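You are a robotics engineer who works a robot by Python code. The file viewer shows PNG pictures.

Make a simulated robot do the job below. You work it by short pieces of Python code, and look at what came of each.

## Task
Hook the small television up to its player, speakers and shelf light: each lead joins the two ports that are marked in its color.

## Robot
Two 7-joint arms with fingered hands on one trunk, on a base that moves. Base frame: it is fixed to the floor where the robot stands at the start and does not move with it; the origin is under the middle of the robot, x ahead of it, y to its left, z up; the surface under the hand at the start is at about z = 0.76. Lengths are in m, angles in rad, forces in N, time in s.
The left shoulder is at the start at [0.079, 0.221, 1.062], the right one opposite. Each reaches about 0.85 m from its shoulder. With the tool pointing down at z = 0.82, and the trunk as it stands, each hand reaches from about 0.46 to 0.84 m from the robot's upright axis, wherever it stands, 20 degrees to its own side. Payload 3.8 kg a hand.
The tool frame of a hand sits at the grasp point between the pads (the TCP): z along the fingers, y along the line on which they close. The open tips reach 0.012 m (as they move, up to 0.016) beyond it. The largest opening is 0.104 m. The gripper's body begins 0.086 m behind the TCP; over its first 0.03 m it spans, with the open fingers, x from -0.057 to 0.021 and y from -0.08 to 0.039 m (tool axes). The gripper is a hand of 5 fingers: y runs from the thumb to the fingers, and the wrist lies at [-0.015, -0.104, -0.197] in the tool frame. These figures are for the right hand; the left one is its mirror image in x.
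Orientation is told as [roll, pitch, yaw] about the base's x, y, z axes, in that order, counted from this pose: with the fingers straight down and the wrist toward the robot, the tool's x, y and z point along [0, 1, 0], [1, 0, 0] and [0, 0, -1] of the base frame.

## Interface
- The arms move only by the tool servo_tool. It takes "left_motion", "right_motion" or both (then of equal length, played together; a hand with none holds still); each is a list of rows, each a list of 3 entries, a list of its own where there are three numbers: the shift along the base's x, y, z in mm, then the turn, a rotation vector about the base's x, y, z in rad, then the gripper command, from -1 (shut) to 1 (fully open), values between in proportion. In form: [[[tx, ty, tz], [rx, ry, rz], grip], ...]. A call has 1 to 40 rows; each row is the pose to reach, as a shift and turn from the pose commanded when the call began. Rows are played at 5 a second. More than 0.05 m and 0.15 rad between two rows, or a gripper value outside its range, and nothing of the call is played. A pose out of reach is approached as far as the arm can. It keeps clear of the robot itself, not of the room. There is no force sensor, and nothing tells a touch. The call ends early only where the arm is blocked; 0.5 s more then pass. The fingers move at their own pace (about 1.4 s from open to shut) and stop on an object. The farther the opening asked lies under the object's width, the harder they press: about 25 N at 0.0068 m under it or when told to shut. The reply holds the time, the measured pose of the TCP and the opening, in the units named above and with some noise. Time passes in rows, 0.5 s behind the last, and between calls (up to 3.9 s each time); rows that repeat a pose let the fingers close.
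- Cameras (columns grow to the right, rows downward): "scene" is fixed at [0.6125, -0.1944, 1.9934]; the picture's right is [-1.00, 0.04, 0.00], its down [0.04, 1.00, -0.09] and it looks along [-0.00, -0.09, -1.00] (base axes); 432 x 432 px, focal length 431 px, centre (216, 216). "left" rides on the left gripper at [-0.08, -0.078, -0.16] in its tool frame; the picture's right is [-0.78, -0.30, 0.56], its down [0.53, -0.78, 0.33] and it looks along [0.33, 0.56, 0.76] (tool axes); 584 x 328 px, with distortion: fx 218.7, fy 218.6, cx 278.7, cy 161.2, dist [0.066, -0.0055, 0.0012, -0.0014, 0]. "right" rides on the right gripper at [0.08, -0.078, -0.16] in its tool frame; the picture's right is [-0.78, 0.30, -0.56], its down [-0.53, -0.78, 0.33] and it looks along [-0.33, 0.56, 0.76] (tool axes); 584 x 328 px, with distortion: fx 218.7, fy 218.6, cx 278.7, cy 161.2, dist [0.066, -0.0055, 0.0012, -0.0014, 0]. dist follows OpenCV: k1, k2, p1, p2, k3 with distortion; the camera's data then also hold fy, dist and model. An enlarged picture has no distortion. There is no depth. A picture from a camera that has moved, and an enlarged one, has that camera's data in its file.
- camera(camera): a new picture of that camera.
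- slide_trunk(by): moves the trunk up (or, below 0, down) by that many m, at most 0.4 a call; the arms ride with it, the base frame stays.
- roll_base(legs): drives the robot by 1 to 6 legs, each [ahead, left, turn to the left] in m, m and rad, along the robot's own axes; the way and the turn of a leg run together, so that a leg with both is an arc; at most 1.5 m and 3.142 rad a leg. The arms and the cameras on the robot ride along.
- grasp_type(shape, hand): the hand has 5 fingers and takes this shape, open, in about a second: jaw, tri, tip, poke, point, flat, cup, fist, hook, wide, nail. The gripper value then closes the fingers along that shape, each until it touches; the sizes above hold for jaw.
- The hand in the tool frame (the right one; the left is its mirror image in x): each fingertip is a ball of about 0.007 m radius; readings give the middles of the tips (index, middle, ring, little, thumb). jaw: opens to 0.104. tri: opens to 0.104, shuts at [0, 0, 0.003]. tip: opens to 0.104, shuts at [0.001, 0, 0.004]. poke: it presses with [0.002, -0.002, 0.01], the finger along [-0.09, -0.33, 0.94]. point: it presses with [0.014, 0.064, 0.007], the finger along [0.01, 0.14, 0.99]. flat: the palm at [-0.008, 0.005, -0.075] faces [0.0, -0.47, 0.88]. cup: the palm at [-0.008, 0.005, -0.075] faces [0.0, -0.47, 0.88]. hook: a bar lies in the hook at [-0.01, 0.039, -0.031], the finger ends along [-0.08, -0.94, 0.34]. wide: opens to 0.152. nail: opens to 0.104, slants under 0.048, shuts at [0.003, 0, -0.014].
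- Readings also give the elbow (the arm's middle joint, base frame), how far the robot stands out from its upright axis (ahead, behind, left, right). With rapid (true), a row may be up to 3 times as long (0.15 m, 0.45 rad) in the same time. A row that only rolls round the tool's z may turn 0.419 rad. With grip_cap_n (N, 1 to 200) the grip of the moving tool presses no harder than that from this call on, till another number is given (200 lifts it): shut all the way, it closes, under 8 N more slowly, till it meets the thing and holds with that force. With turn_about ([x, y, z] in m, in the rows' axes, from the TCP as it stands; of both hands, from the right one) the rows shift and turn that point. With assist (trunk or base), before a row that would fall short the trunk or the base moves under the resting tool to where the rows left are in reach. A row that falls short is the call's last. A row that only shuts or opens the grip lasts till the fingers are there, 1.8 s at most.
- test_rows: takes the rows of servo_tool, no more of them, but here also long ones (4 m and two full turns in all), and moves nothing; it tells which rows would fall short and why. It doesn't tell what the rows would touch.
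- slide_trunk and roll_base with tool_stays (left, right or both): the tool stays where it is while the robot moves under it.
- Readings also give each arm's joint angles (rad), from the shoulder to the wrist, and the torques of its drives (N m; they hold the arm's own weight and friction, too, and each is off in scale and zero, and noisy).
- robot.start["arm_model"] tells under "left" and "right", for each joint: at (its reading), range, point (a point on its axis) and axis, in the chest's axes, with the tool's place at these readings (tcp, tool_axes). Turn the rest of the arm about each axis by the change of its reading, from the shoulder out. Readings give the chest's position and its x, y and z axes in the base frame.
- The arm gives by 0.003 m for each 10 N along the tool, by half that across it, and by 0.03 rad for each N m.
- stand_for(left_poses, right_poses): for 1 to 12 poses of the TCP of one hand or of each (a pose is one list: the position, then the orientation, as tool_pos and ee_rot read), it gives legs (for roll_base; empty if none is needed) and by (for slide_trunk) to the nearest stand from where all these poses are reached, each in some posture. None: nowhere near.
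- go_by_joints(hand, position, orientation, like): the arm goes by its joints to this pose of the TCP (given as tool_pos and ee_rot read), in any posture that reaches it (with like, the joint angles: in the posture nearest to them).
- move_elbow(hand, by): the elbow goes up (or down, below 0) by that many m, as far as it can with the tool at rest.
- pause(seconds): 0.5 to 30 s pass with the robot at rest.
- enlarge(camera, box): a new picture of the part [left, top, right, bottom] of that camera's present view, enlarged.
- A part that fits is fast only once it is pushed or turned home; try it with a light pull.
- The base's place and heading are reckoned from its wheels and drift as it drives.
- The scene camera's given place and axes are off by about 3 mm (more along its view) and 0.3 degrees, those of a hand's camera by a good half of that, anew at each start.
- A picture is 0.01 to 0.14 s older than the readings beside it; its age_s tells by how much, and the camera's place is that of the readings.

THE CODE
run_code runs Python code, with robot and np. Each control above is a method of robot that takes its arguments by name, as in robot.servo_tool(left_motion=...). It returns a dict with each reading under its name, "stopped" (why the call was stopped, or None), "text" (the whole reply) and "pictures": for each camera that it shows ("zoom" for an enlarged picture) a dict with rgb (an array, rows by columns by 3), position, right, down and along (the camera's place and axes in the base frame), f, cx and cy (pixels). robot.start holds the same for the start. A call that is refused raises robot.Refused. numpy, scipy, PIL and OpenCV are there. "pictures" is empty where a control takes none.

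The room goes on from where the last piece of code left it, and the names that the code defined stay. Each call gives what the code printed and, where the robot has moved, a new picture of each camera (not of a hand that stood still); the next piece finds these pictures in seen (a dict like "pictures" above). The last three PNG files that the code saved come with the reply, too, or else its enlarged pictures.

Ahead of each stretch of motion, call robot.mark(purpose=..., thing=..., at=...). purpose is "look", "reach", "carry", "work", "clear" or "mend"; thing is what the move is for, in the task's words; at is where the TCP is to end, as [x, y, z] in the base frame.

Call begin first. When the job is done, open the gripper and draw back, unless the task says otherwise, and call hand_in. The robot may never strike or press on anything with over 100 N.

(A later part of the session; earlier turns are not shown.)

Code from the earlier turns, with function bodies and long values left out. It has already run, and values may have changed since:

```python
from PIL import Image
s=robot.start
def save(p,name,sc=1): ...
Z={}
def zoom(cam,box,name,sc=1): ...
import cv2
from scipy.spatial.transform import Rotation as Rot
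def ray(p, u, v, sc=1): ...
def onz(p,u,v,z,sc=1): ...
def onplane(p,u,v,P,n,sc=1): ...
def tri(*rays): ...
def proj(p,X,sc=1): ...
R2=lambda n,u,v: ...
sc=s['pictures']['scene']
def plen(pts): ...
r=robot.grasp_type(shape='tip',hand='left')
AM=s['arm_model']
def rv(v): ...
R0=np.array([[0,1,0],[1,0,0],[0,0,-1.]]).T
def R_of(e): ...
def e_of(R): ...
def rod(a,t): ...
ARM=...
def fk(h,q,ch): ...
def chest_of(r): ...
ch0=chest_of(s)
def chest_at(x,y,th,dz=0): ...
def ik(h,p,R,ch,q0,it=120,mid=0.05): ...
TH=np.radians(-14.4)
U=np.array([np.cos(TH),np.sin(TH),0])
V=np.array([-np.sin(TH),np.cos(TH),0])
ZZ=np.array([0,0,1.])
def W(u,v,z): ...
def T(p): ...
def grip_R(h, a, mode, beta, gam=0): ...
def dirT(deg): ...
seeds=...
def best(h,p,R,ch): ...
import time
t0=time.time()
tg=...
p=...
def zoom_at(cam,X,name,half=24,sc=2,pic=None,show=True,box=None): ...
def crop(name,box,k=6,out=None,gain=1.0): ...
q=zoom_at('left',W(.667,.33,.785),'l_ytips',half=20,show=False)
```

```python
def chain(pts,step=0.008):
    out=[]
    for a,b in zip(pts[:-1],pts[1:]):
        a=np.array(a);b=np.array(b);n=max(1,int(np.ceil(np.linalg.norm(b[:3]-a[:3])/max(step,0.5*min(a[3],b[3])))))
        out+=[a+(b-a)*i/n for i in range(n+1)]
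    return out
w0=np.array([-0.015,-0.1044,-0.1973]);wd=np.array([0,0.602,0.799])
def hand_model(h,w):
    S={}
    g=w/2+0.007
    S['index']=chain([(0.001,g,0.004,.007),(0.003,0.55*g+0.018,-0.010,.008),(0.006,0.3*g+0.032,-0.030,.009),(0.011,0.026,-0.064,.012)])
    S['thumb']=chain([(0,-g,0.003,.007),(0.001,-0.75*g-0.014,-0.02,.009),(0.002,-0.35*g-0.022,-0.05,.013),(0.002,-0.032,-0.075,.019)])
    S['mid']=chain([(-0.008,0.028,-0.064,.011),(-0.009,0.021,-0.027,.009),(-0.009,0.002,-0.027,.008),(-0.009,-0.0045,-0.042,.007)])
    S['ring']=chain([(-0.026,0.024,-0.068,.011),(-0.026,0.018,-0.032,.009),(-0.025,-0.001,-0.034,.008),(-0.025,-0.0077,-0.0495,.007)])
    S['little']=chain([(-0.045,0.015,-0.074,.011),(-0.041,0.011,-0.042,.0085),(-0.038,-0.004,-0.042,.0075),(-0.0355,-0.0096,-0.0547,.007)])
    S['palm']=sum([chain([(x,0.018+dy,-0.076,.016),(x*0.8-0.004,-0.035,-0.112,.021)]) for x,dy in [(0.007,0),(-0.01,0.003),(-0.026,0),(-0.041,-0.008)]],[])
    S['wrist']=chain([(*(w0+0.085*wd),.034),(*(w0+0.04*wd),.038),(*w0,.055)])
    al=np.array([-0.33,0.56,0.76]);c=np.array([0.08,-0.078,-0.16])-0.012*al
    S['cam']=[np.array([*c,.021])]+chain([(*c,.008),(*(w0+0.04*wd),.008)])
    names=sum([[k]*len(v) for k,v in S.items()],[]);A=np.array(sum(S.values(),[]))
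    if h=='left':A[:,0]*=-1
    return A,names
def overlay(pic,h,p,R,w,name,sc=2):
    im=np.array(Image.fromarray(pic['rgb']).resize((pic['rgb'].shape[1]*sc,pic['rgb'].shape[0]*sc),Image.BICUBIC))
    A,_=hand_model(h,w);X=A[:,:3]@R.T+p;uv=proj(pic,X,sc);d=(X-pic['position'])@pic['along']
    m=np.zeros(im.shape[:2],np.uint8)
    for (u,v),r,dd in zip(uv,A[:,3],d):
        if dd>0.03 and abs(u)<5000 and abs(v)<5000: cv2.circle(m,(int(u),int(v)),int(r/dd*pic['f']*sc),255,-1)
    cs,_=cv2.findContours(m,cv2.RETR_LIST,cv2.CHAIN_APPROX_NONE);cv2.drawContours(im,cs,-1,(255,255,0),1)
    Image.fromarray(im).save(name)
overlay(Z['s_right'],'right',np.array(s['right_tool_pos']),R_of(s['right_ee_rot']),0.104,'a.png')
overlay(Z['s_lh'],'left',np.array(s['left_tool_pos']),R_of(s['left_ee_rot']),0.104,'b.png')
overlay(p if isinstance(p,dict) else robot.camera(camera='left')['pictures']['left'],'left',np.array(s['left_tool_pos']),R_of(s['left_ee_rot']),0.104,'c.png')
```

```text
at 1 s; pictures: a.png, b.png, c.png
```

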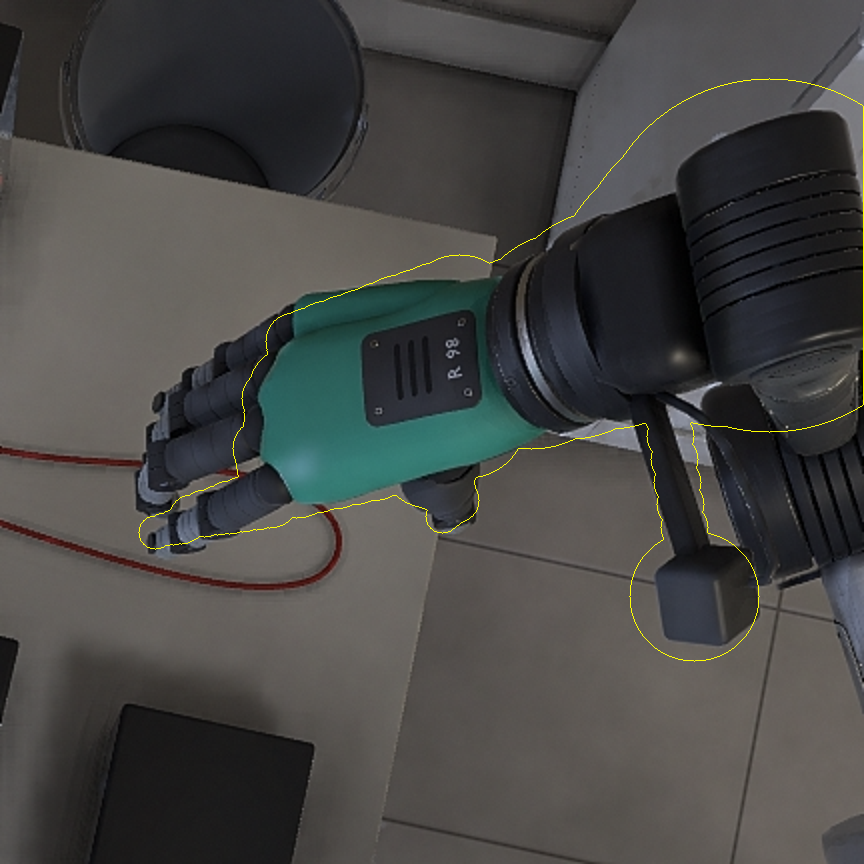

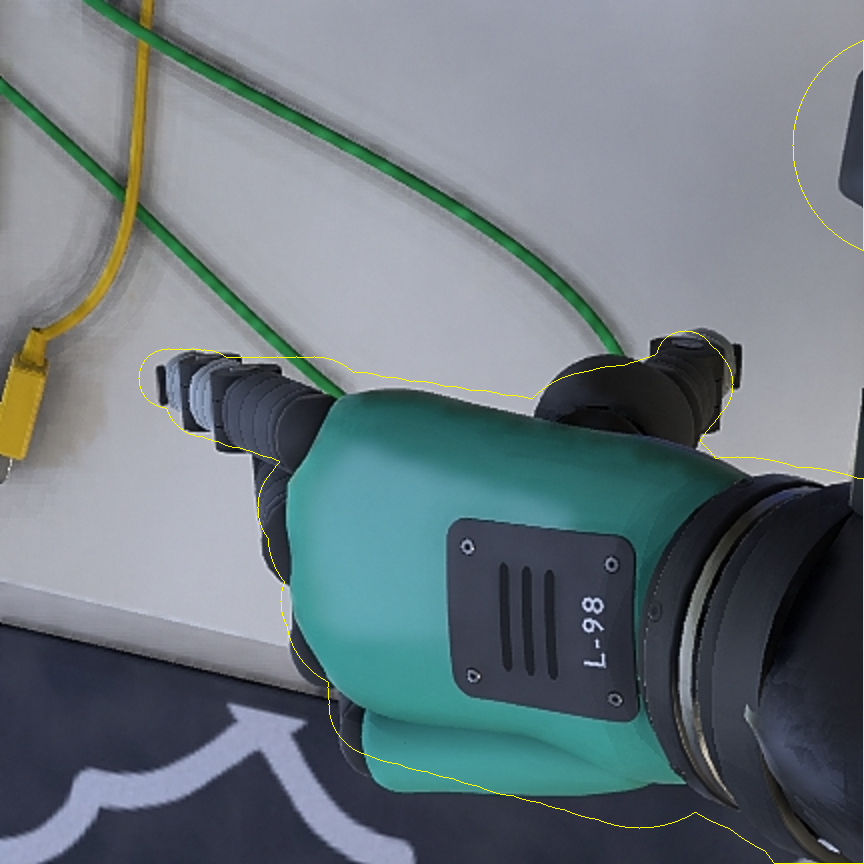

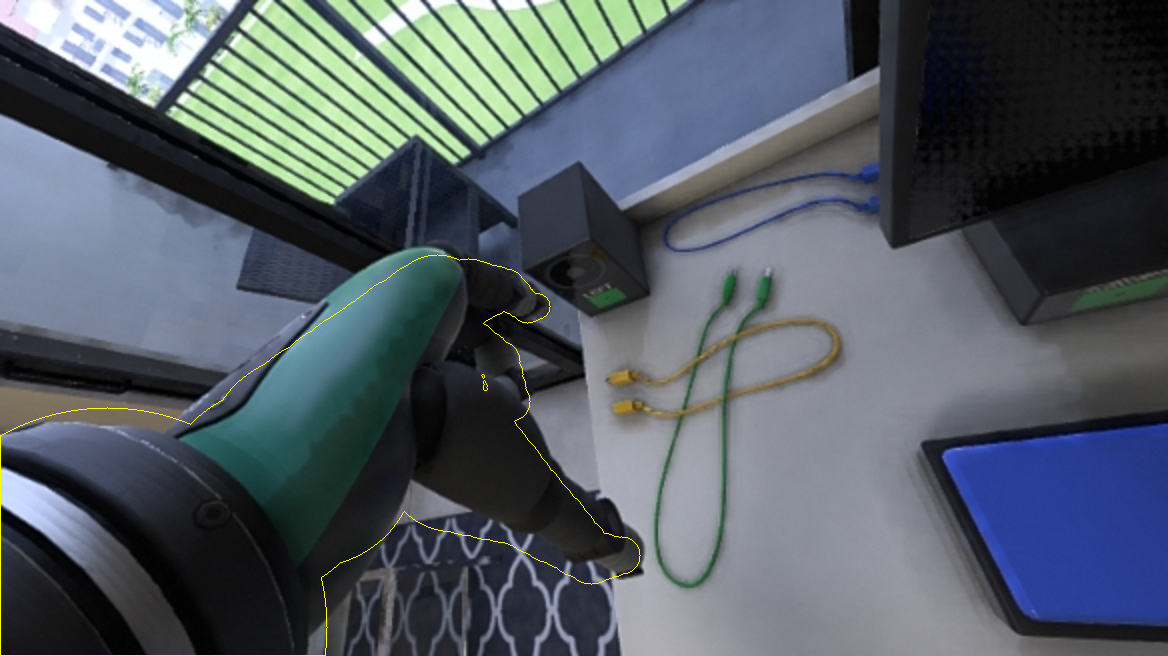

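```python
zt=0.774
ENV={'table':(0.376,0.93,-0.695,0.365,0,zt),'rim':(0.905,0.93,-0.695,0.365,0,0.84),'tvbase':(0.630,0.76,-0.346,-0.054,0,0.845),'screen':(0.686,0.727,-0.436,0.016,0.872,1.125),
 'light':(0.433,0.551,-0.094,0.053,0,0.86),'player':(0.443,0.562,-0.319,-0.177,0,0.845),'Lspk':(0.795,0.913,0.252,0.347,0,0.933),'Rspk':(0.702,0.82,-0.677,-0.581,0,0.933),'cab':(-1,0.16,-2,-0.9,0,2)}
OFF=np.zeros(3)  # true = reckoned + OFF (table frame)
def sdf(X,skip=()):
    P=np.stack([X@U,X@V,X[:,2]],1)+OFF;o={}
    for k,b in ENV.items():
        if k in skip:continue
        lo=np.array(b[0::2]);hi=np.array(b[1::2]);q=np.maximum(lo-P,P-hi)
        o[k]=np.linalg.norm(np.maximum(q,0),axis=1)+np.minimum(q.max(1),0)
    return o
def hand_model(h,w):
    S={};g=w/2+0.007
    S['itip']=[np.array((0.001,g,0.004,.007))];S['ttip']=[np.array((0,-g,0.003,.007))]
    S['index']=chain([(0.003,0.6*g+0.015,-0.010,.008),(0.006,0.3*g+0.030,-0.030,.009),(0.011,0.026,-0.064,.012)])
    S['thumb']=chain([(0.001,-0.8*g-0.005,-0.012,.009),(0.003,-0.4*g-0.012,-0.045,.012),(0.004,-0.024,-0.072,.018)])
    S['mid']=chain([(-0.008,0.028,-0.064,.011),(-0.009,0.021,-0.027,.009),(-0.009,0.002,-0.027,.008),(-0.009,-0.0045,-0.042,.007)])
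    S['ring']=chain([(-0.026,0.024,-0.068,.011),(-0.026,0.018,-0.032,.009),(-0.025,-0.001,-0.034,.008),(-0.025,-0.0077,-0.0495,.007)])
    S['little']=chain([(-0.046,0.012,-0.074,.012),(-0.041,0.011,-0.042,.0085),(-0.038,-0.004,-0.042,.0075),(-0.0355,-0.0096,-0.0547,.007)])
    S['palm']=sum([chain([(x,0.018+dy,-0.076,.016),(x*0.75-0.004,-0.035,-0.112,.021)]) for x,dy in [(0.007,0),(-0.01,0.003),(-0.026,0),(-0.042,-0.008)]],[])
    S['wrist']=chain([(*(w0+0.085*wd),.032),(*(w0+0.04*wd),.036),(*w0,.052)])
    al=np.array([-0.33,0.56,0.76]);c=np.array([0.08,-0.078,-0.16])-0.012*al
    S['cam']=[np.array([*c,.020])]+chain([(*c,.008),(*(w0+0.04*wd),.008)])
    names=sum([[k]*len(v) for k,v in S.items()],[]);A=np.array(sum(S.values(),[]))
    if h=='left':A[:,0]*=-1
    return A,names
def clear(h,p,R,w=0.03,top=4,tips=False,pts=None):
    A,names=hand_model(h,w);X=A[:,:3]@R.T+p;rr=A[:,3];names=list(names)
    if pts is not None:
        E=np.array(chain([(*pts[1],.055),(*pts[3],.055),(*pts[5],.045)]));X=np.r_[X,E[:,:3]];rr=np.r_[rr,E[:,3]];names+=['arm']*len(E)
    o=[]
    for k,d in sdf(X).items():
        d=d-rr
        if k=='table' and not tips:d[:2]=1
        i=int(d.argmin());o.append((round(float(d[i])*1000),k,names[i]))
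    return sorted(o)[:top]
def pk1(a,p,q):
    p=p-a*(a@p);q=q-a*(a@q);return np.arctan2(a@np.cross(p,q),p@q)
def pk2(a1,a2,p,q):
    c=a1@a2;al=(c*(a2@p)-a1@q)/(c*c-1);be=(c*(a1@q)-a2@p)/(c*c-1);n=np.cross(a1,a2);g2=(p@p-al*al-be*be-2*al*be*c)/(n@n)
    if g2<0:return []
    return [(pk1(a1,z,q),pk1(a2,p,z)) for z in (al*a1+be*a2+sg*np.sqrt(g2)*n for sg in(1,-1))]
def three(ax,R):
    o=[];pp=np.cross(ax[2],ax[1])
    for t1,t2 in pk2(ax[0],ax[1],ax[2],R@ax[2]):
        o.append((t1,t2,pk1(ax[2],pp,(rod(ax[0],t1)@rod(ax[1],t2)).T@R@pp)))
    return o
wrap=lambda x:(x+np.pi)%(2*np.pi)-np.pi
def ika(h,p,R,ch,n=36):
    A=ARM[h];pc=ch[1].T@(p-ch[0]);Rc=ch[1].T@R;Rt=Rc@A['R'].T;Sh=A['pt'][1];W0=A['pt'][5];Wp=pc+Rt@(W0-A['tcp']);d=np.linalg.norm(Wp-Sh)
    a=A['ax'][3];E=A['pt'][3];u_=W0-E;v_=Sh-E;up=u_-a*(a@u_);vp=v_-a*(a@v_);d2=d*d-(a@(u_-v_))**2
    c=(up@up+vp@vp-d2)/(2*np.linalg.norm(up)*np.linalg.norm(vp))
    if abs(c)>1:return []
    t0=pk1(a,u_,v_);out=[];lo,hi=A['rng'].T
    for t4 in (t0+np.arccos(c),t0-np.arccos(c)):
        q4=wrap(A['at'][3]+t4)
        if not lo[3]<q4<hi[3]:continue
        R4=rod(a,t4);w=E+R4@u_-Sh;e=(Wp-Sh)/d;w/=np.linalg.norm(w);ax=np.cross(w,e);Rb=rod(ax/np.linalg.norm(ax),np.arccos(np.clip(w@e,-1,1)))
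        for ps in np.linspace(0,2*np.pi,n,endpoint=False):
            Rs=rod(e,ps)@Rb;el=ch[0]+ch[1]@(Sh+Rs@(E-Sh))
            for t in three(A['ax'][:3],Rs):
                q1=wrap(A['at'][:3]+t)
                if np.any(q1<lo[:3]) or np.any(q1>hi[:3]):continue
                for t2 in three(A['ax'][4:],(Rs@R4).T@Rt):
                    q=np.r_[q1,q4,wrap(A['at'][4:]+t2)];m=min((q-lo).min(),(hi-q).min())
                    if m>0:out.append((m,q,el))
    return out
def stand(u,v,deg,dz=0): P=W(u,v,0);return chest_at(P[0],P[1],TH+np.radians(deg),dz)
def marg(h,p,R,ch,zmin=0.92):
    o=[x for x in ika(h,p,R,ch,24) if x[2][2]>zmin and x[1][5]<0]
    return max([x[0] for x in o],default=-1)
OPS={'yA':('left',W(.687,.311,.79),87,'L',0),'gB':('left',W(.745,.118,.785),-28,'I',30),'Lspk':('left',W(.785,.298,.81),0,'I',30),'bA':('left',W(.833,-.023,.785),-105,'I',30),'bB':('left',W(.794,-.0155,.785),-115,'I',35),
'stg':('right',W(.58,.13,.785),20,'L',25),'gA':('right',W(.7625,.1535,.785),-28,'L',25),'TVg':('right',W(.62,-.095,.81),-1.5,'L',25),'TVy':('right',W(.618,-.165,.81),-1.5,'L',25),'TVb':('right',W(.616,-.235,.81),-1.5,'L',25)}
for k,(h,pp,a,m,b) in OPS.items(): print(k,clear(h,pp,grip_R(h,dirT(a),m,b),0.02))
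print(list(OPS))
for u in(0.05,0.1):
  for v in(-0.05,0.03,0.11):
    for dg in(-10,0,14):
        ch=stand(u,v,dg);print(u,v,dg,np.round([marg(h,pp,grip_R(h,dirT(a),m,b),ch) for h,pp,a,m,b in OPS.values()],2))
```

```text
yA [(18, 'table', 'index'), (64, 'Lspk', 'index'), (174, 'rim', 'index'), (190, 'light', 'cam')]
gB [(13, 'screen', 'cam'), (13, 'table', 'thumb'), (51, 'light', 'wrist'), (98, 'Lspk', 'index')]
Lspk [(0, 'Lspk', 'itip'), (38, 'table', 'thumb'), (110, 'rim', 'itip'), (126, 'screen', 'wrist')]
bA [(7, 'screen', 'cam'), (13, 'table', 'thumb'), (23, 'rim', 'palm'), (59, 'tvbase', 'ttip')]
bB [(10, 'screen', 'cam'), (12, 'table', 'thumb'), (41, 'tvbase', 'ttip'), (51, 'rim', 'palm')]
stg [(11, 'table', 'index'), (17, 'light', 'palm'), (84, 'screen', 'wrist'), (109, 'tvbase', 'wrist')]
gA [(11, 'table', 'index'), (33, 'screen', 'wrist'), (58, 'Lspk', 'index'), (92, 'light', 'cam')]
TVg [(-4, 'tvbase', 'ring'), (19, 'light', 'palm'), (36, 'table', 'index'), (38, 'screen', 'little')]
TVy [(-4, 'tvbase', 'ring'), (17, 'player', 'thumb'), (36, 'table', 'index'), (40, 'screen', 'little')]
TVb [(-3, 'tvbase', 'ring'), (13, 'player', 'index'), (36, 'table', 'index'), (42, 'screen', 'little')]
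['yA', 'gB', 'Lspk', 'bA', 'bB', 'stg', 'gA', 'TVg', 'TVy', 'TVb']
0.05 -0.05 -10 [ 0.84  0.57  0.54  0.6   0.7   0.29 -1.    0.89  0.85  0.85]
0.05 -0.05 0 [ 0.98  0.62  0.6  -1.   -1.    0.57 -1.    0.7   0.67  0.68]
0.05 -0.05 14 [ 1.05  0.6   0.51 -1.   -1.    0.83  0.48  0.48  0.46  0.49]
0.05 0.03 -10 [ 0.73  0.48  0.44  0.4   0.61  0.55 -1.    0.86  0.87  0.93]
0.05 0.03 0 [ 0.88  0.55  0.51 -1.   -1.    0.82  0.28  0.68  0.7   0.77]
0.05 0.03 14 [ 1.    0.38  0.35 -1.   -1.    0.65  0.78  0.47  0.51  0.61]
0.05 0.11 -10 [ 0.68  0.43  0.36 -1.   -1.    0.78  0.19  0.89  0.94  0.85]
0.05 0.11 0 [ 0.84  0.52  0.44 -1.   -1.    0.78  0.58  0.72  0.79  0.91]
0.05 0.11 14 [ 0.86  0.1  -1.   -1.   -1.    0.54  1.    0.53  0.63  0.78]
0.1 -0.05 -10 [ 0.64  0.49  0.47  1.06  1.06  0.38 -1.    0.67  0.62  0.63]
0.1 -0.05 0 [0.75 0.54 0.5  0.71 0.8  0.63 0.11 0.5  0.46 0.48]
0.1 -0.05 14 [ 0.99  0.63  0.59 -1.   -1.    0.65  0.59  0.29  0.27  0.31]
0.1 0.03 -10 [0.52 0.4  0.35 0.9  0.98 0.64 0.11 0.63 0.65 0.71]
0.1 0.03 0 [0.66 0.46 0.38 0.49 0.62 0.71 0.45 0.47 0.49 0.57]
0.1 0.03 14 [ 0.9   0.52  0.5  -1.   -1.    0.47  0.87  0.28  0.33  0.43]
0.1 0.11 -10 [0.47 0.34 0.23 0.66 0.78 0.75 0.4  0.66 0.73 0.85]
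0.1 0.11 0 [ 0.62  0.41  0.3  -1.    0.34  0.58  0.71  0.51  0.59  0.72]
0.1 0.11 14 [ 0.87  0.26  0.4  -1.   -1.    0.35  0.88  0.35  0.45  0.6 ]
at 1 s; pictures: none, as the robot has not moved
```

```python
def cam_local(h):
    pc=s['pictures'][h];R=R_of(s[h+'_ee_rot']);return R.T@(pc['position']-np.array(s[h+'_tool_pos'])),R.T@np.array([pc['right'],pc['down'],pc['along']]).T
CL={'right':(np.array([0.08,-0.078,-0.16]),None),'left':(np.array([-0.08,-0.078,-0.16]),None)}
for h in CL:
    a,b=cam_local(h);uu,_,vv=np.linalg.svd(b);CL[h]=(a,uu@vv);print(h,a)
def vcam(h,p,R):
    c=p+R@CL[h][0];M=R@CL[h][1];return dict(position=c,right=M[:,0],down=M[:,1],along=M[:,2],f=218.7,fy=218.6,cx=278.7,cy=161.2,dist=s['pictures'][h]['dist'])
def blocked(c,X,h,p,R,w):
    A,_=hand_model(h,w);C=A[:,:3]@R.T+p;d=X-c;L=np.linalg.norm(d);d=d/L;t=np.clip((C-c)@d,0,L);m=np.linalg.norm(C-c-np.outer(t,d),axis=1)-A[:,3]
    m[np.linalg.norm(C-c,axis=1)<0.045]=1
    return m.min()
def envblock(c,X):
    P=c+np.outer(np.linspace(0,1,80),X-c);P=P[np.linalg.norm(P-X,axis=1)>0.03]
    return min(d.min() for d in sdf(P).values())
def sees(h,p,R,X,w=0.03,mg=25):
    c=vcam(h,p,R)
    if (X-c['position'])@c['along']<0.3*np.linalg.norm(X-c['position']):return False
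    u,v=proj(c,X)[0]
    return mg<u<584-mg and mg<v<328-mg and blocked(c['position'],X,h,p,R,w)>0.005 and envblock(c['position'],X)>0.003
tg3=[W(.443,-.25,.81),W(.433,-.02,.81),W(.632,-.165,.81)]
res=[]
for u in(0.42,0.46,0.5):
 for v in(-0.25,-0.18,-0.1,-0.03,0.04):
  for z in(0.9,0.95,1.0):
   for a in(-20,0,20,40,60):
    for b in(0,12,25):
     pp=W(u,v,z);R=grip_R('right',dirT(a),'L',b)
     if all(sees('right',pp,R,X) for X in tg3):
        m=marg('right',pp,R,ch0,0.95)
        c=vcam('right',pp,R)['position']
        if m>0.1: res.append((round(min((X-c)@U/np.linalg.norm(X-c)**2 for X in tg3),2),u,v,z,a,b,round(m,2),np.round(T(c),2)))
res.sort(key=lambda x:-x[0])
for x in res[:20]:print(x)
```

```text
right [ 0.0793 -0.078  -0.1612]
left [-0.0804 -0.0757 -0.1594]
(np.float64(0.99), 0.42, -0.18, 0.9, 0, 12, np.float64(0.11), array([ 0.31, -0.26,  1.04]))
(np.float64(0.86), 0.5, -0.18, 0.95, -20, 25, np.float64(0.12), array([ 0.34, -0.21,  1.06]))
(np.float64(0.85), 0.46, -0.18, 0.95, 0, 25, np.float64(0.12), array([ 0.32, -0.26,  1.06]))
(np.float64(0.82), 0.42, -0.18, 0.95, 0, 12, np.float64(0.14), array([ 0.31, -0.26,  1.09]))
(np.float64(0.75), 0.42, -0.18, 0.95, 20, 25, np.float64(0.14), array([ 0.32, -0.3 ,  1.06]))
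(np.float64(0.75), 0.46, -0.25, 1.0, -20, 25, np.float64(0.14), array([ 0.3 , -0.28,  1.11]))
(np.float64(0.72), 0.46, -0.18, 0.9, 0, 12, np.float64(0.25), array([ 0.35, -0.26,  1.04]))
(np.float64(0.7), 0.46, -0.18, 1.0, 0, 25, np.float64(0.18), array([ 0.32, -0.26,  1.11]))
(np.float64(0.68), 0.42, -0.18, 1.0, 0, 12, np.float64(0.21), array([ 0.31, -0.26,  1.14]))
(np.float64(0.68), 0.5, -0.18, 1.0, -20, 25, np.float64(0.18), array([ 0.34, -0.21,  1.11]))
(np.float64(0.66), 0.42, -0.25, 0.9, 20, 25, np.float64(0.24), array([ 0.32, -0.37,  1.01]))
(np.float64(0.64), 0.42, -0.18, 1.0, 20, 25, np.float64(0.2), array([ 0.32, -0.3 ,  1.11]))
(np.float64(0.62), 0.46, -0.18, 0.9, 20, 25, np.float64(0.25), array([ 0.36, -0.3 ,  1.01]))
(np.float64(0.59), 0.42, -0.25, 0.95, 20, 25, np.float64(0.26), array([ 0.32, -0.37,  1.06]))
(np.float64(0.59), 0.42, -0.18, 0.95, 0, 0, np.float64(0.29), array([ 0.34, -0.26,  1.11]))
(np.float64(0.59), 0.46, -0.18, 0.95, 0, 12, np.float64(0.28), array([ 0.35, -0.26,  1.09]))
(np.float64(0.58), 0.5, -0.18, 0.95, 0, 25, np.float64(0.26), array([ 0.36, -0.26,  1.06]))
(np.float64(0.57), 0.46, -0.25, 1.0, 0, 25, np.float64(0.29), array([ 0.32, -0.33,  1.11]))
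(np.float64(0.55), 0.5, -0.25, 1.0, -20, 25, np.float64(0.26), array([ 0.34, -0.28,  1.11]))
(np.float64(0.52), 0.42, -0.25, 1.0, 20, 25, np.float64(0.32), array([ 0.32, -0.37,  1.11]))
at 1 s; pictures: none, as the robot has not moved
```

```python
from scipy.spatial.transform import Slerp
from scipy.interpolate import PchipInterpolator
LAST=dict(r)
CMD={h:[np.array(s[h+'_tool_pos']),R_of([0,0,0]),0.104] for h in('left','right')}
g_of=lambda w: float(np.clip(w/0.052-1,-1,1))
def path(h,wps,step=0.035,rstep=0.12,n=None,ease=True):
    # wps: list of (p,R,w); smooth path through them
    P=[CMD[h][0]]+[np.array(x[0],float) for x in wps];Rs=[CMD[h][1]]+[x[1] for x in wps];Ws=[CMD[h][2]]+[x[2] for x in wps]
    d=[max(np.linalg.norm(P[i+1]-P[i])/step,Rot.from_matrix(Rs[i+1]@Rs[i].T).magnitude()/rstep,1e-3) for i in range(len(P)-1)]
    S=np.r_[0,np.cumsum(d)]
    f=PchipInterpolator(S,np.array(P)) if len(P)>2 else (lambda t:np.array([P[0]+(P[1]-P[0])*x/S[-1] for x in t]))
    N=n or max(1,int(np.ceil(S[-1]*(1.2 if ease else 1)-1e-6)))
    while True:
        x=np.arange(1,N+1)/N
        t=np.clip((x-0.2*np.sin(2*np.pi*x)/(2*np.pi) if ease else x)*S[-1],0,S[-1])
        pp=f(t);rr=Slerp(S,Rot.from_matrix(np.array(Rs)))(t).as_matrix();ww=np.interp(t,S,Ws)
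        ok=np.linalg.norm(np.diff(np.r_[[P[0]],pp],axis=0),axis=1).max()<0.049 and max(Rot.from_matrix(b@a.T).magnitude() for a,b in zip([Rs[0]]+list(rr[:-1]),rr))<0.148
        if ok or n:break
        N+=1
    return list(zip(pp,rr,ww))
def rows(h,ps):
    return [[[float(x) for x in (p-CMD[h][0])*1000],[float(x) for x in Rot.from_matrix(R@CMD[h][1].T).as_rotvec()],g_of(w)] for p,R,w in ps]
def both(wl,wr,**k):
    n=max(len(path('left',wl,**k)),len(path('right',wr,**k)));return path('left',wl,n=n,**k),path('right',wr,n=n,**k)
def check(left=None,right=None,test=True):
    for h,ps in(('left',left),('right',right)):
        if ps: print(h,len(ps),'rows; min clear',min((clear(h,p,R,max(w,0.012),1)[0],i) for i,(p,R,w) in enumerate(ps)))
    if left and right:
        m=9
        for (p,R,w),(p2,R2_,w2) in zip(left,right):
            A,_=hand_model('left',w);B,_=hand_model('right',w2);X=A[:,:3]@R.T+p;Y=B[:,:3]@R2_.T+p2
            m=min(m,(np.linalg.norm(X[:,None]-Y[None],axis=2)-A[:,3][:,None]-B[:,3][None]).min())
        print('hands apart',round(m*1000))
    if test:
        kw={h+'_motion':rows(h,ps) for h,ps in(('left',left),('right',right)) if ps}
        print(robot.test_rows(**kw)['text'])
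def meas(h,r=None):
    r=r or LAST;return np.array(r[h+'_tool_pos']),R_of(r[h+'_ee_rot'])
def rep(h):
    p,R=meas(h);print(h,'T',T(p),'err mm',np.round(1000*T(p-CMD[h][0]),1),'rot',np.round(Rot.from_matrix(R@CMD[h][1].T).as_rotvec(),3),'w',LAST[h+'_width'],'q',np.round(LAST[h+'_joint angles'],2),'elb',np.round(T(LAST[h+'_elbow']),2))
LOG=[]
def play(left=None,right=None,**k):
    global LAST
    kw={h+'_motion':rows(h,ps) for h,ps in(('left',left),('right',right)) if ps}
    r=robot.servo_tool(**kw,**k);LAST=r;LOG.append({a:b for a,b in r.items() if a!='pictures'})
    if r['stopped']:print('STOPPED',r['stopped'])
    for h,ps in(('left',left),('right',right)):
        if ps: CMD[h]=[ps[-1][0].copy(),ps[-1][1].copy(),ps[-1][2]];rep(h)
    return r
RyA=grip_R('left',dirT(87),'L',0)
pl,pr=both([(W(.687,.311,.835),RyA,0.024)],[(W(.46,-.20,.93),grip_R('right',dirT(0),'L',20),0.03)])
check(pl,pr)
```

```text
left 14 rows; min clear ((63, 'table', 'index'), 13)
right 14 rows; min clear ((74, 'player', 'itip'), 13)
hands apart 334
every row is in reach
left fingertips at the last pose, as now bent (base frame): [[0.798, 0.113, 0.832], [0.742, 0.14, 0.877], [0.743, 0.157, 0.885], [0.744, 0.168, 0.89], [0.686, 0.148, 0.833]]
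right fingertips at the last pose, as now bent (base frame): [[0.406, -0.251, 0.926], [0.422, -0.254, 0.931], [0.436, -0.258, 0.941], [0.443, -0.261, 0.964], [0.382, -0.366, 0.929]]
at 1 s; pictures: scene
```

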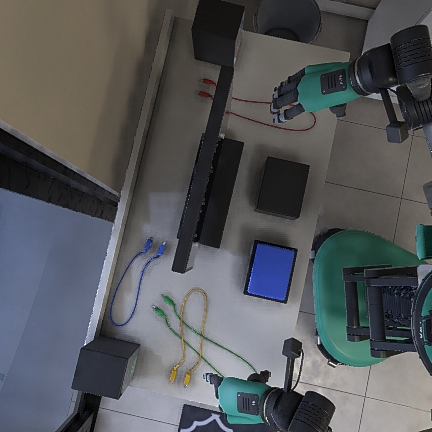

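```python
for i in range(3):
    r=robot.camera(camera='left');p=r['pictures']['left'];print([k for k in r if k!='pictures'],p['position'],p['along'])
BASEID=0
def snap(cam,X,name,half=None,show=False,pic=None):
    half=half or (36 if cam=='scene' else 27)
    q=zoom_at(cam,X,name,half=half,show=show,pic=pic);q['cam']=cam;q['base']=BASEID
    q['tools']={h:meas(h) for h in('left','right')};q['last']={k:v for k,v in LAST.items() if k!='pictures'}
    return q
snap('left',W(.796,.298,.812),'c0_l_spk');snap('left',W(.636,-.095,.81),'c0_l_tvg');snap('left',W(.75,.135,.78),'c0_l_gr');snap('left',W(.667,.31,.785),'c0_l_ye')
snap('right',W(.636,-.13,.81),'c0_r_tv1');snap('right',W(.632,-.27,.81),'c0_r_tv2');snap('right',W(.75,.135,.78),'c0_r_gr');snap('right',W(.77,-.5,.78),'c0_r_red')
snap('scene',W(.77,-.5,.78),'c0_s_red');snap('scene',W(.796,.298,.83),'c0_s_spk')
robot.mark(purpose='reach',thing='yellow lead plug',at=list(W(.687,.311,.79)))
LAST=robot.grasp_type(shape='tip',hand='right')
r=play(pl,pr)
print(r['text'])
```

```text
['stopped', 'text', 'taken'] [ 0.5107 -0.0357  1.2841] [ 0.5558  0.3337 -0.7614]
['stopped', 'text', 'taken'] [ 0.5107 -0.0357  1.2841] [ 0.5558  0.3337 -0.7614]
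['stopped', 'text', 'taken'] [ 0.5107 -0.0357  1.2841] [ 0.5558  0.3337 -0.7614]
left T [0.6879 0.3108 0.8367] err mm [ 0.9 -0.2  1.7] rot [ 0.003 -0.004 -0.   ] w 0.0225 q [ 1.45  0.36 -0.92  1.02  0.88 -1.15  0.18] elb [0.26 0.38 0.98]
right T [ 0.4597 -0.2007  0.9318] err mm [-0.3 -0.7  1.8] rot [ 0.001  0.003 -0.002] w 0.0288 q [ 1.89  1.89 -1.43  2.33  2.03 -1.1  -1.04] elb [ 0.14 -0.49  1.06]
clock: 5.2
left_tool_pos: [0.7436, 0.13, 0.8367]
left_ee_rot: [0.004, -0.003, -0.304]
left_width: 0.0225
left_shape: tip
left_fingertips: [[-0.0011, 0.0153, 0.0031], [0.0092, -0.0042, -0.0475], [0.0248, -0.0075, -0.0563], [0.0353, -0.008, -0.062], [0.0002, -0.0166, 0.0022]]
left_joint angles: [1.447, 0.363, -0.925, 1.016, 0.883, -1.148, 0.183]
left_joint torques: [19.29, 0.65, 6.87, 3.96, -0.2, 0.98, -0.05]
left_elbow: [0.3485, 0.3006, 0.9815]
right_tool_pos: [0.3953, -0.3087, 0.9318]
right_ee_rot: [-0.346, 0.0, 1.317]
right_width: 0.0288
right_shape: tip
right_fingertips: [[0.0017, 0.0194, 0.0037], [-0.0089, -0.0039, -0.0484], [-0.025, -0.0071, -0.056], [-0.0359, -0.0076, -0.0618], [0.0001, -0.021, 0.0031]]
right_joint angles: [1.887, 1.892, -1.426, 2.325, 2.028, -1.096, -1.045]
right_joint torques: [4.23, -1.44, 6.47, -1.32, 0.5, 0.75, 0.12]
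right_elbow: [0.0112, -0.5059, 1.0628]
left joints allow a turn about the tool's z of: [0.698, -1.222]
right joints allow a turn about the tool's z of: [0.524, -2.793]
trunk travel left (down, up): [-0.15, 0.306]
robot x, y, heading: [0.0017, 0.0003, -0.0]
stands out: [0.789, 0.316, 0.381, 0.572]
chest position: [0.0403, -0.0, 1.0728]
chest axes: [[0.9706, 0.0, -0.2409], [0.0, 1.0, 0.0001], [0.2409, -0.0001, 0.9706]]
at 5 s; pictures: scene, right, left, 052_zoom.png, 054_zoom.png, 056_zoom.png
```

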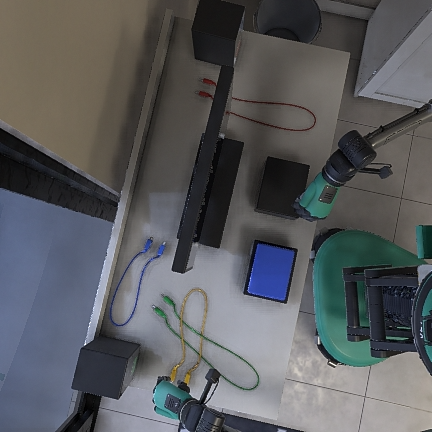

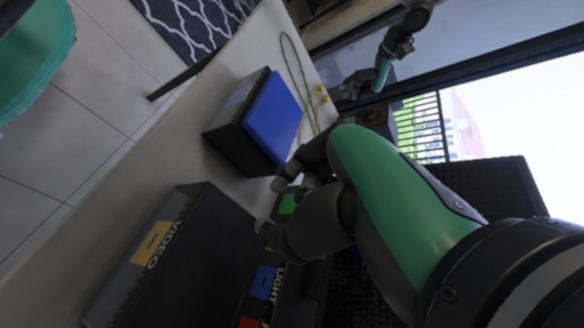

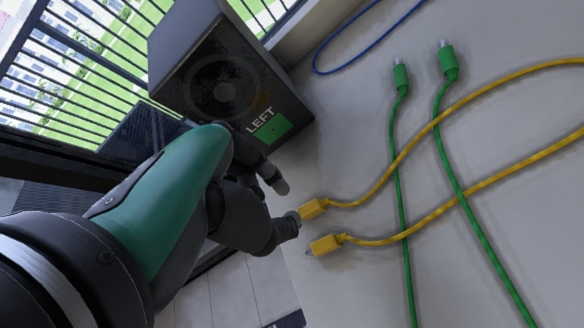

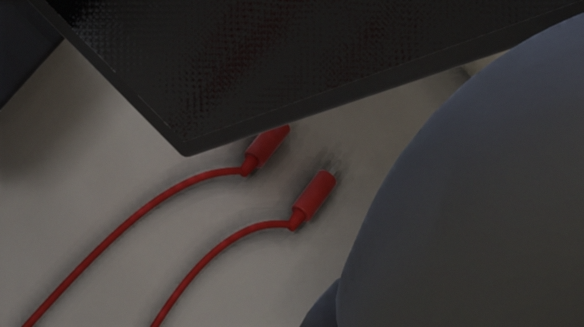

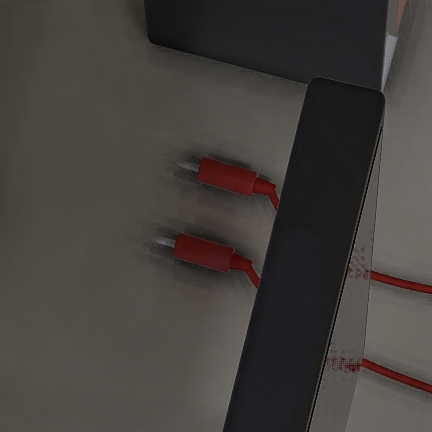

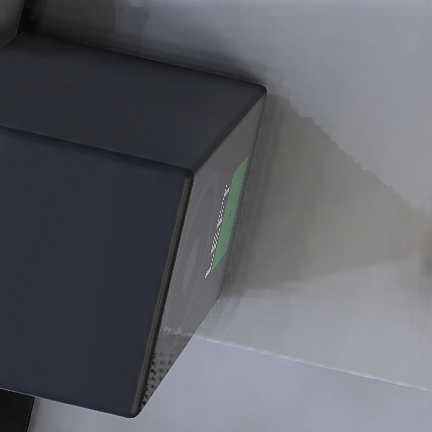

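```python
for h in('left','right'):
    pc=seen[h];p,R=meas(h);print(h,R.T@(pc['position']-p))
snap('right',W(.443,-.25,.81),'c1_r_pl',show=False);snap('right',W(.433,-.02,.81),'c1_r_li',show=False)
snap('left',W(.667,.315,.785),'c1_l_ye',half=34)
crop('c1_r_pl',(120,0,460,327),3,gain=1.6);crop('c1_r_li',(120,0,460,327),3,gain=1.6);crop('c1_l_ye',(130,0,460,327),3,gain=1.3)
```

```text
left [-0.0786 -0.078  -0.16  ]
right [ 0.0814 -0.0763 -0.1604]
at 5 s; pictures: c1_r_pl_c.png, c1_r_li_c.png, c1_l_ye_c.png
```

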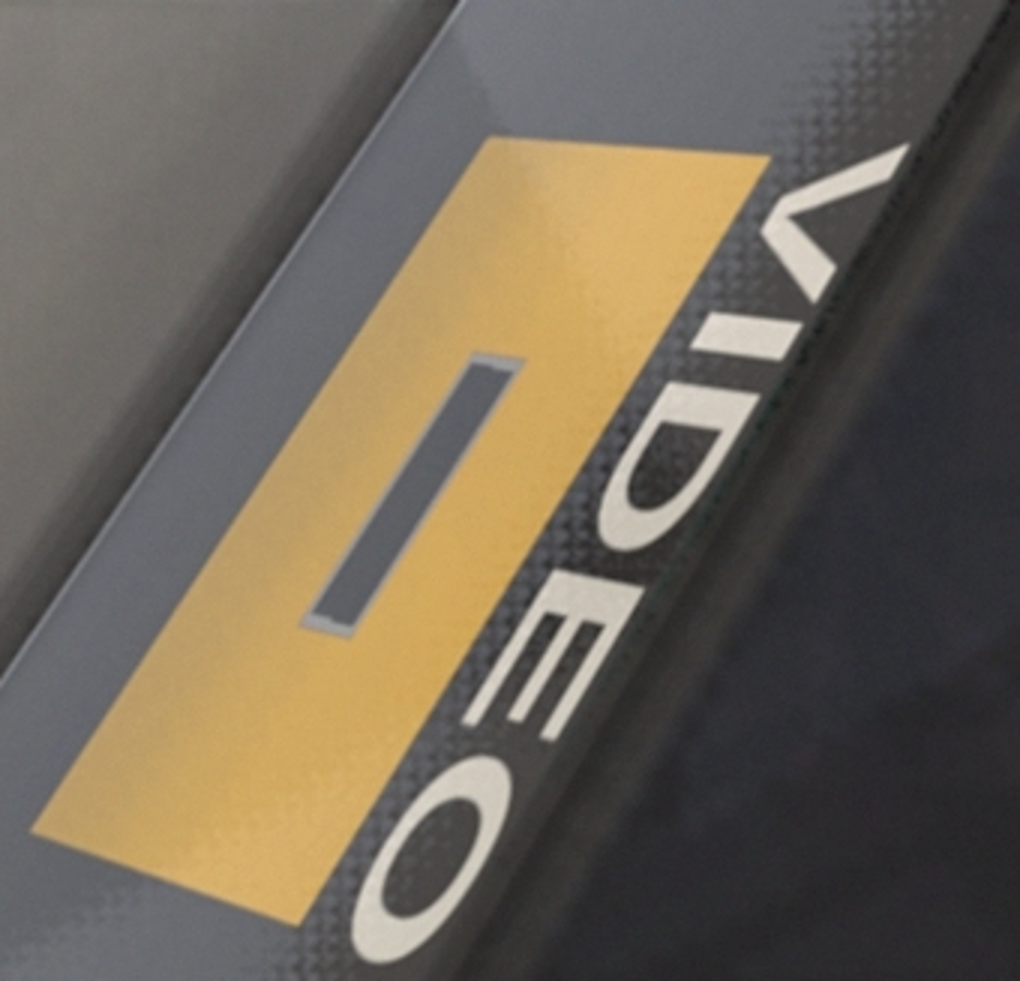

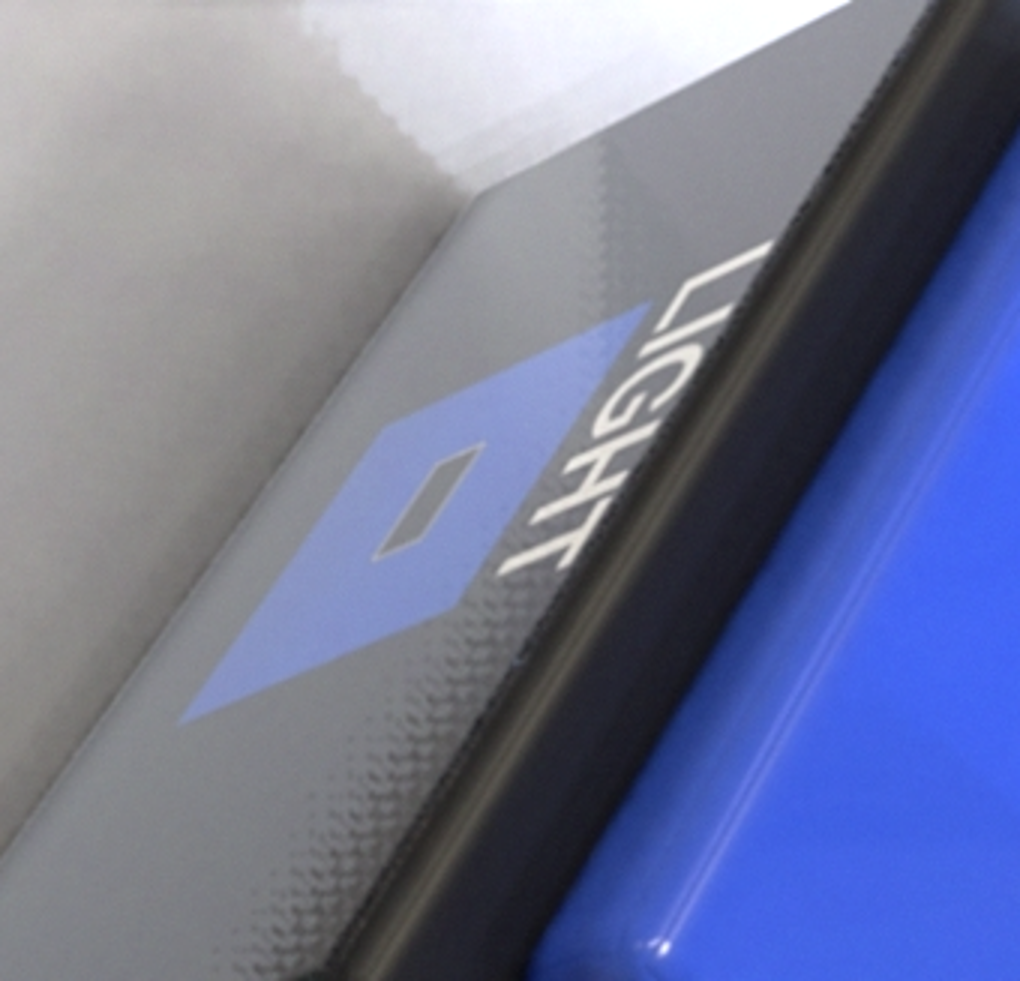

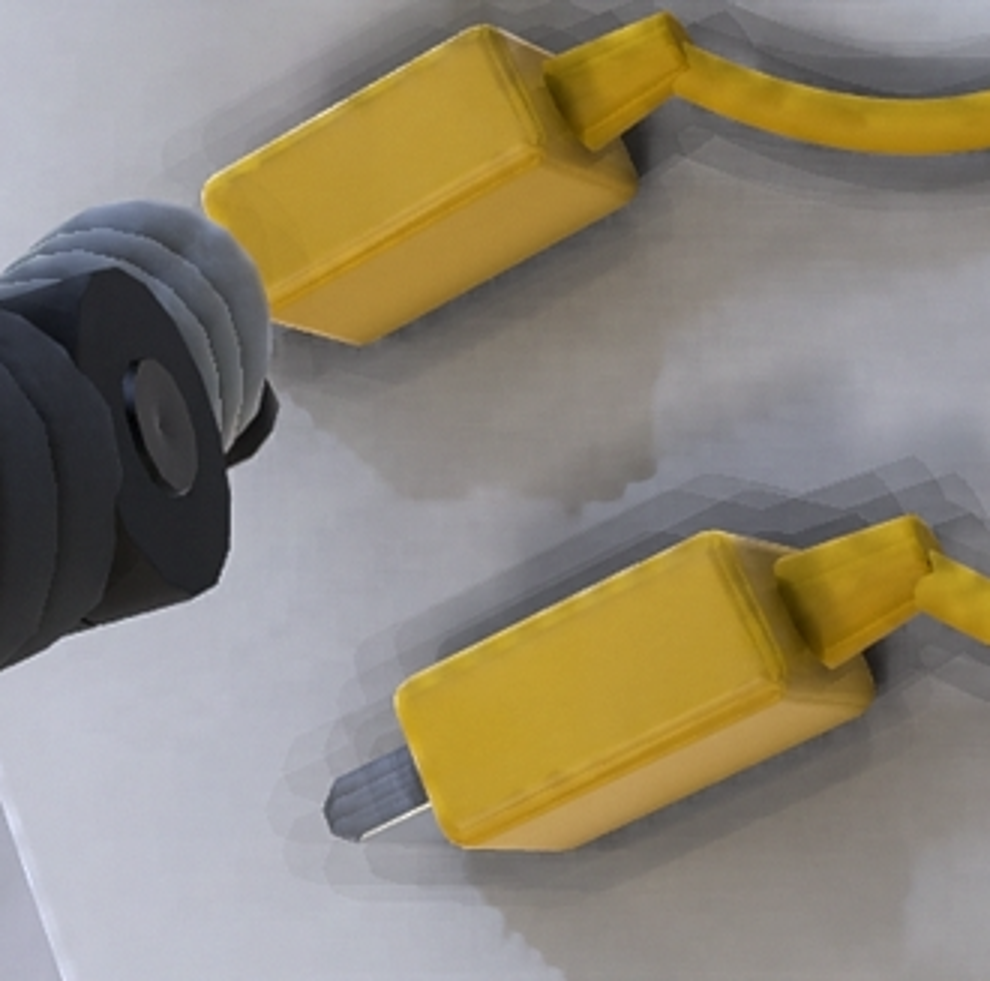

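```python
def snap_avg(cam,X,name,n=5,half=None):
    pic=robot.camera(camera=cam)['pictures'][cam]
    ims=[]
    for i in range(n):
        q=snap(cam,X,name,half=half,pic=pic);ims.append(q['rgb'].astype(float))
    q['rgb']=np.mean(ims,0).round().astype(np.uint8);q['flt']=np.mean(ims,0);return q
def rectify(q,C,ex,ey,wd_,ht,res=0.00005,gain=1.5):
    xs=np.arange(-wd_/2,wd_/2,res);ys=np.arange(-ht/2,ht/2,res);X=C+xs[None,:,None]*ex+ys[:,None,None]*ey
    uv=proj(q,X.reshape(-1,3)).reshape(len(ys),len(xs),2).astype(np.float32)-0.5
    im=cv2.remap(q.get('flt',q['rgb']).astype(np.float32),uv[...,0],uv[...,1],cv2.INTER_CUBIC)
    return np.clip(im*gain,0,255).astype(np.uint8)
q=snap_avg('right',W(.443,-.25,.81),'c1_r_pl',6)
C=onplane(q,120+413/3,497/3,W(.443,0,0),U);print(T(C))
a=rectify(q,C,-V,-ZZ,0.05,0.02)
q=snap_avg('right',W(.433,-.02,.81),'c1_r_li',6)
C=onplane(q,120+430/3,502/3,W(.433,0,0),U);print(T(C))
b=rectify(q,C,-V,-ZZ,0.05,0.02)
Image.fromarray(np.r_[a,b]).save('a.png')
q=snap_avg('left',W(.648,.335,.785),'c1_l_yB',6)
im=Image.fromarray(np.clip(q['flt']*1.5,0,255).astype(np.uint8)).crop((230,110,350,220)).resize((1080,990),Image.BICUBIC);im.save('b.png')
q=snap_avg('right',W(.631,-.25,.81),'c1_r_tvb',4,half=34);save(q,'c.png',2)
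```

```text
[ 0.443  -0.251   0.8002]
[ 0.433  -0.0172  0.7983]
at 5 s; pictures: a.png, b.png, c.png
```

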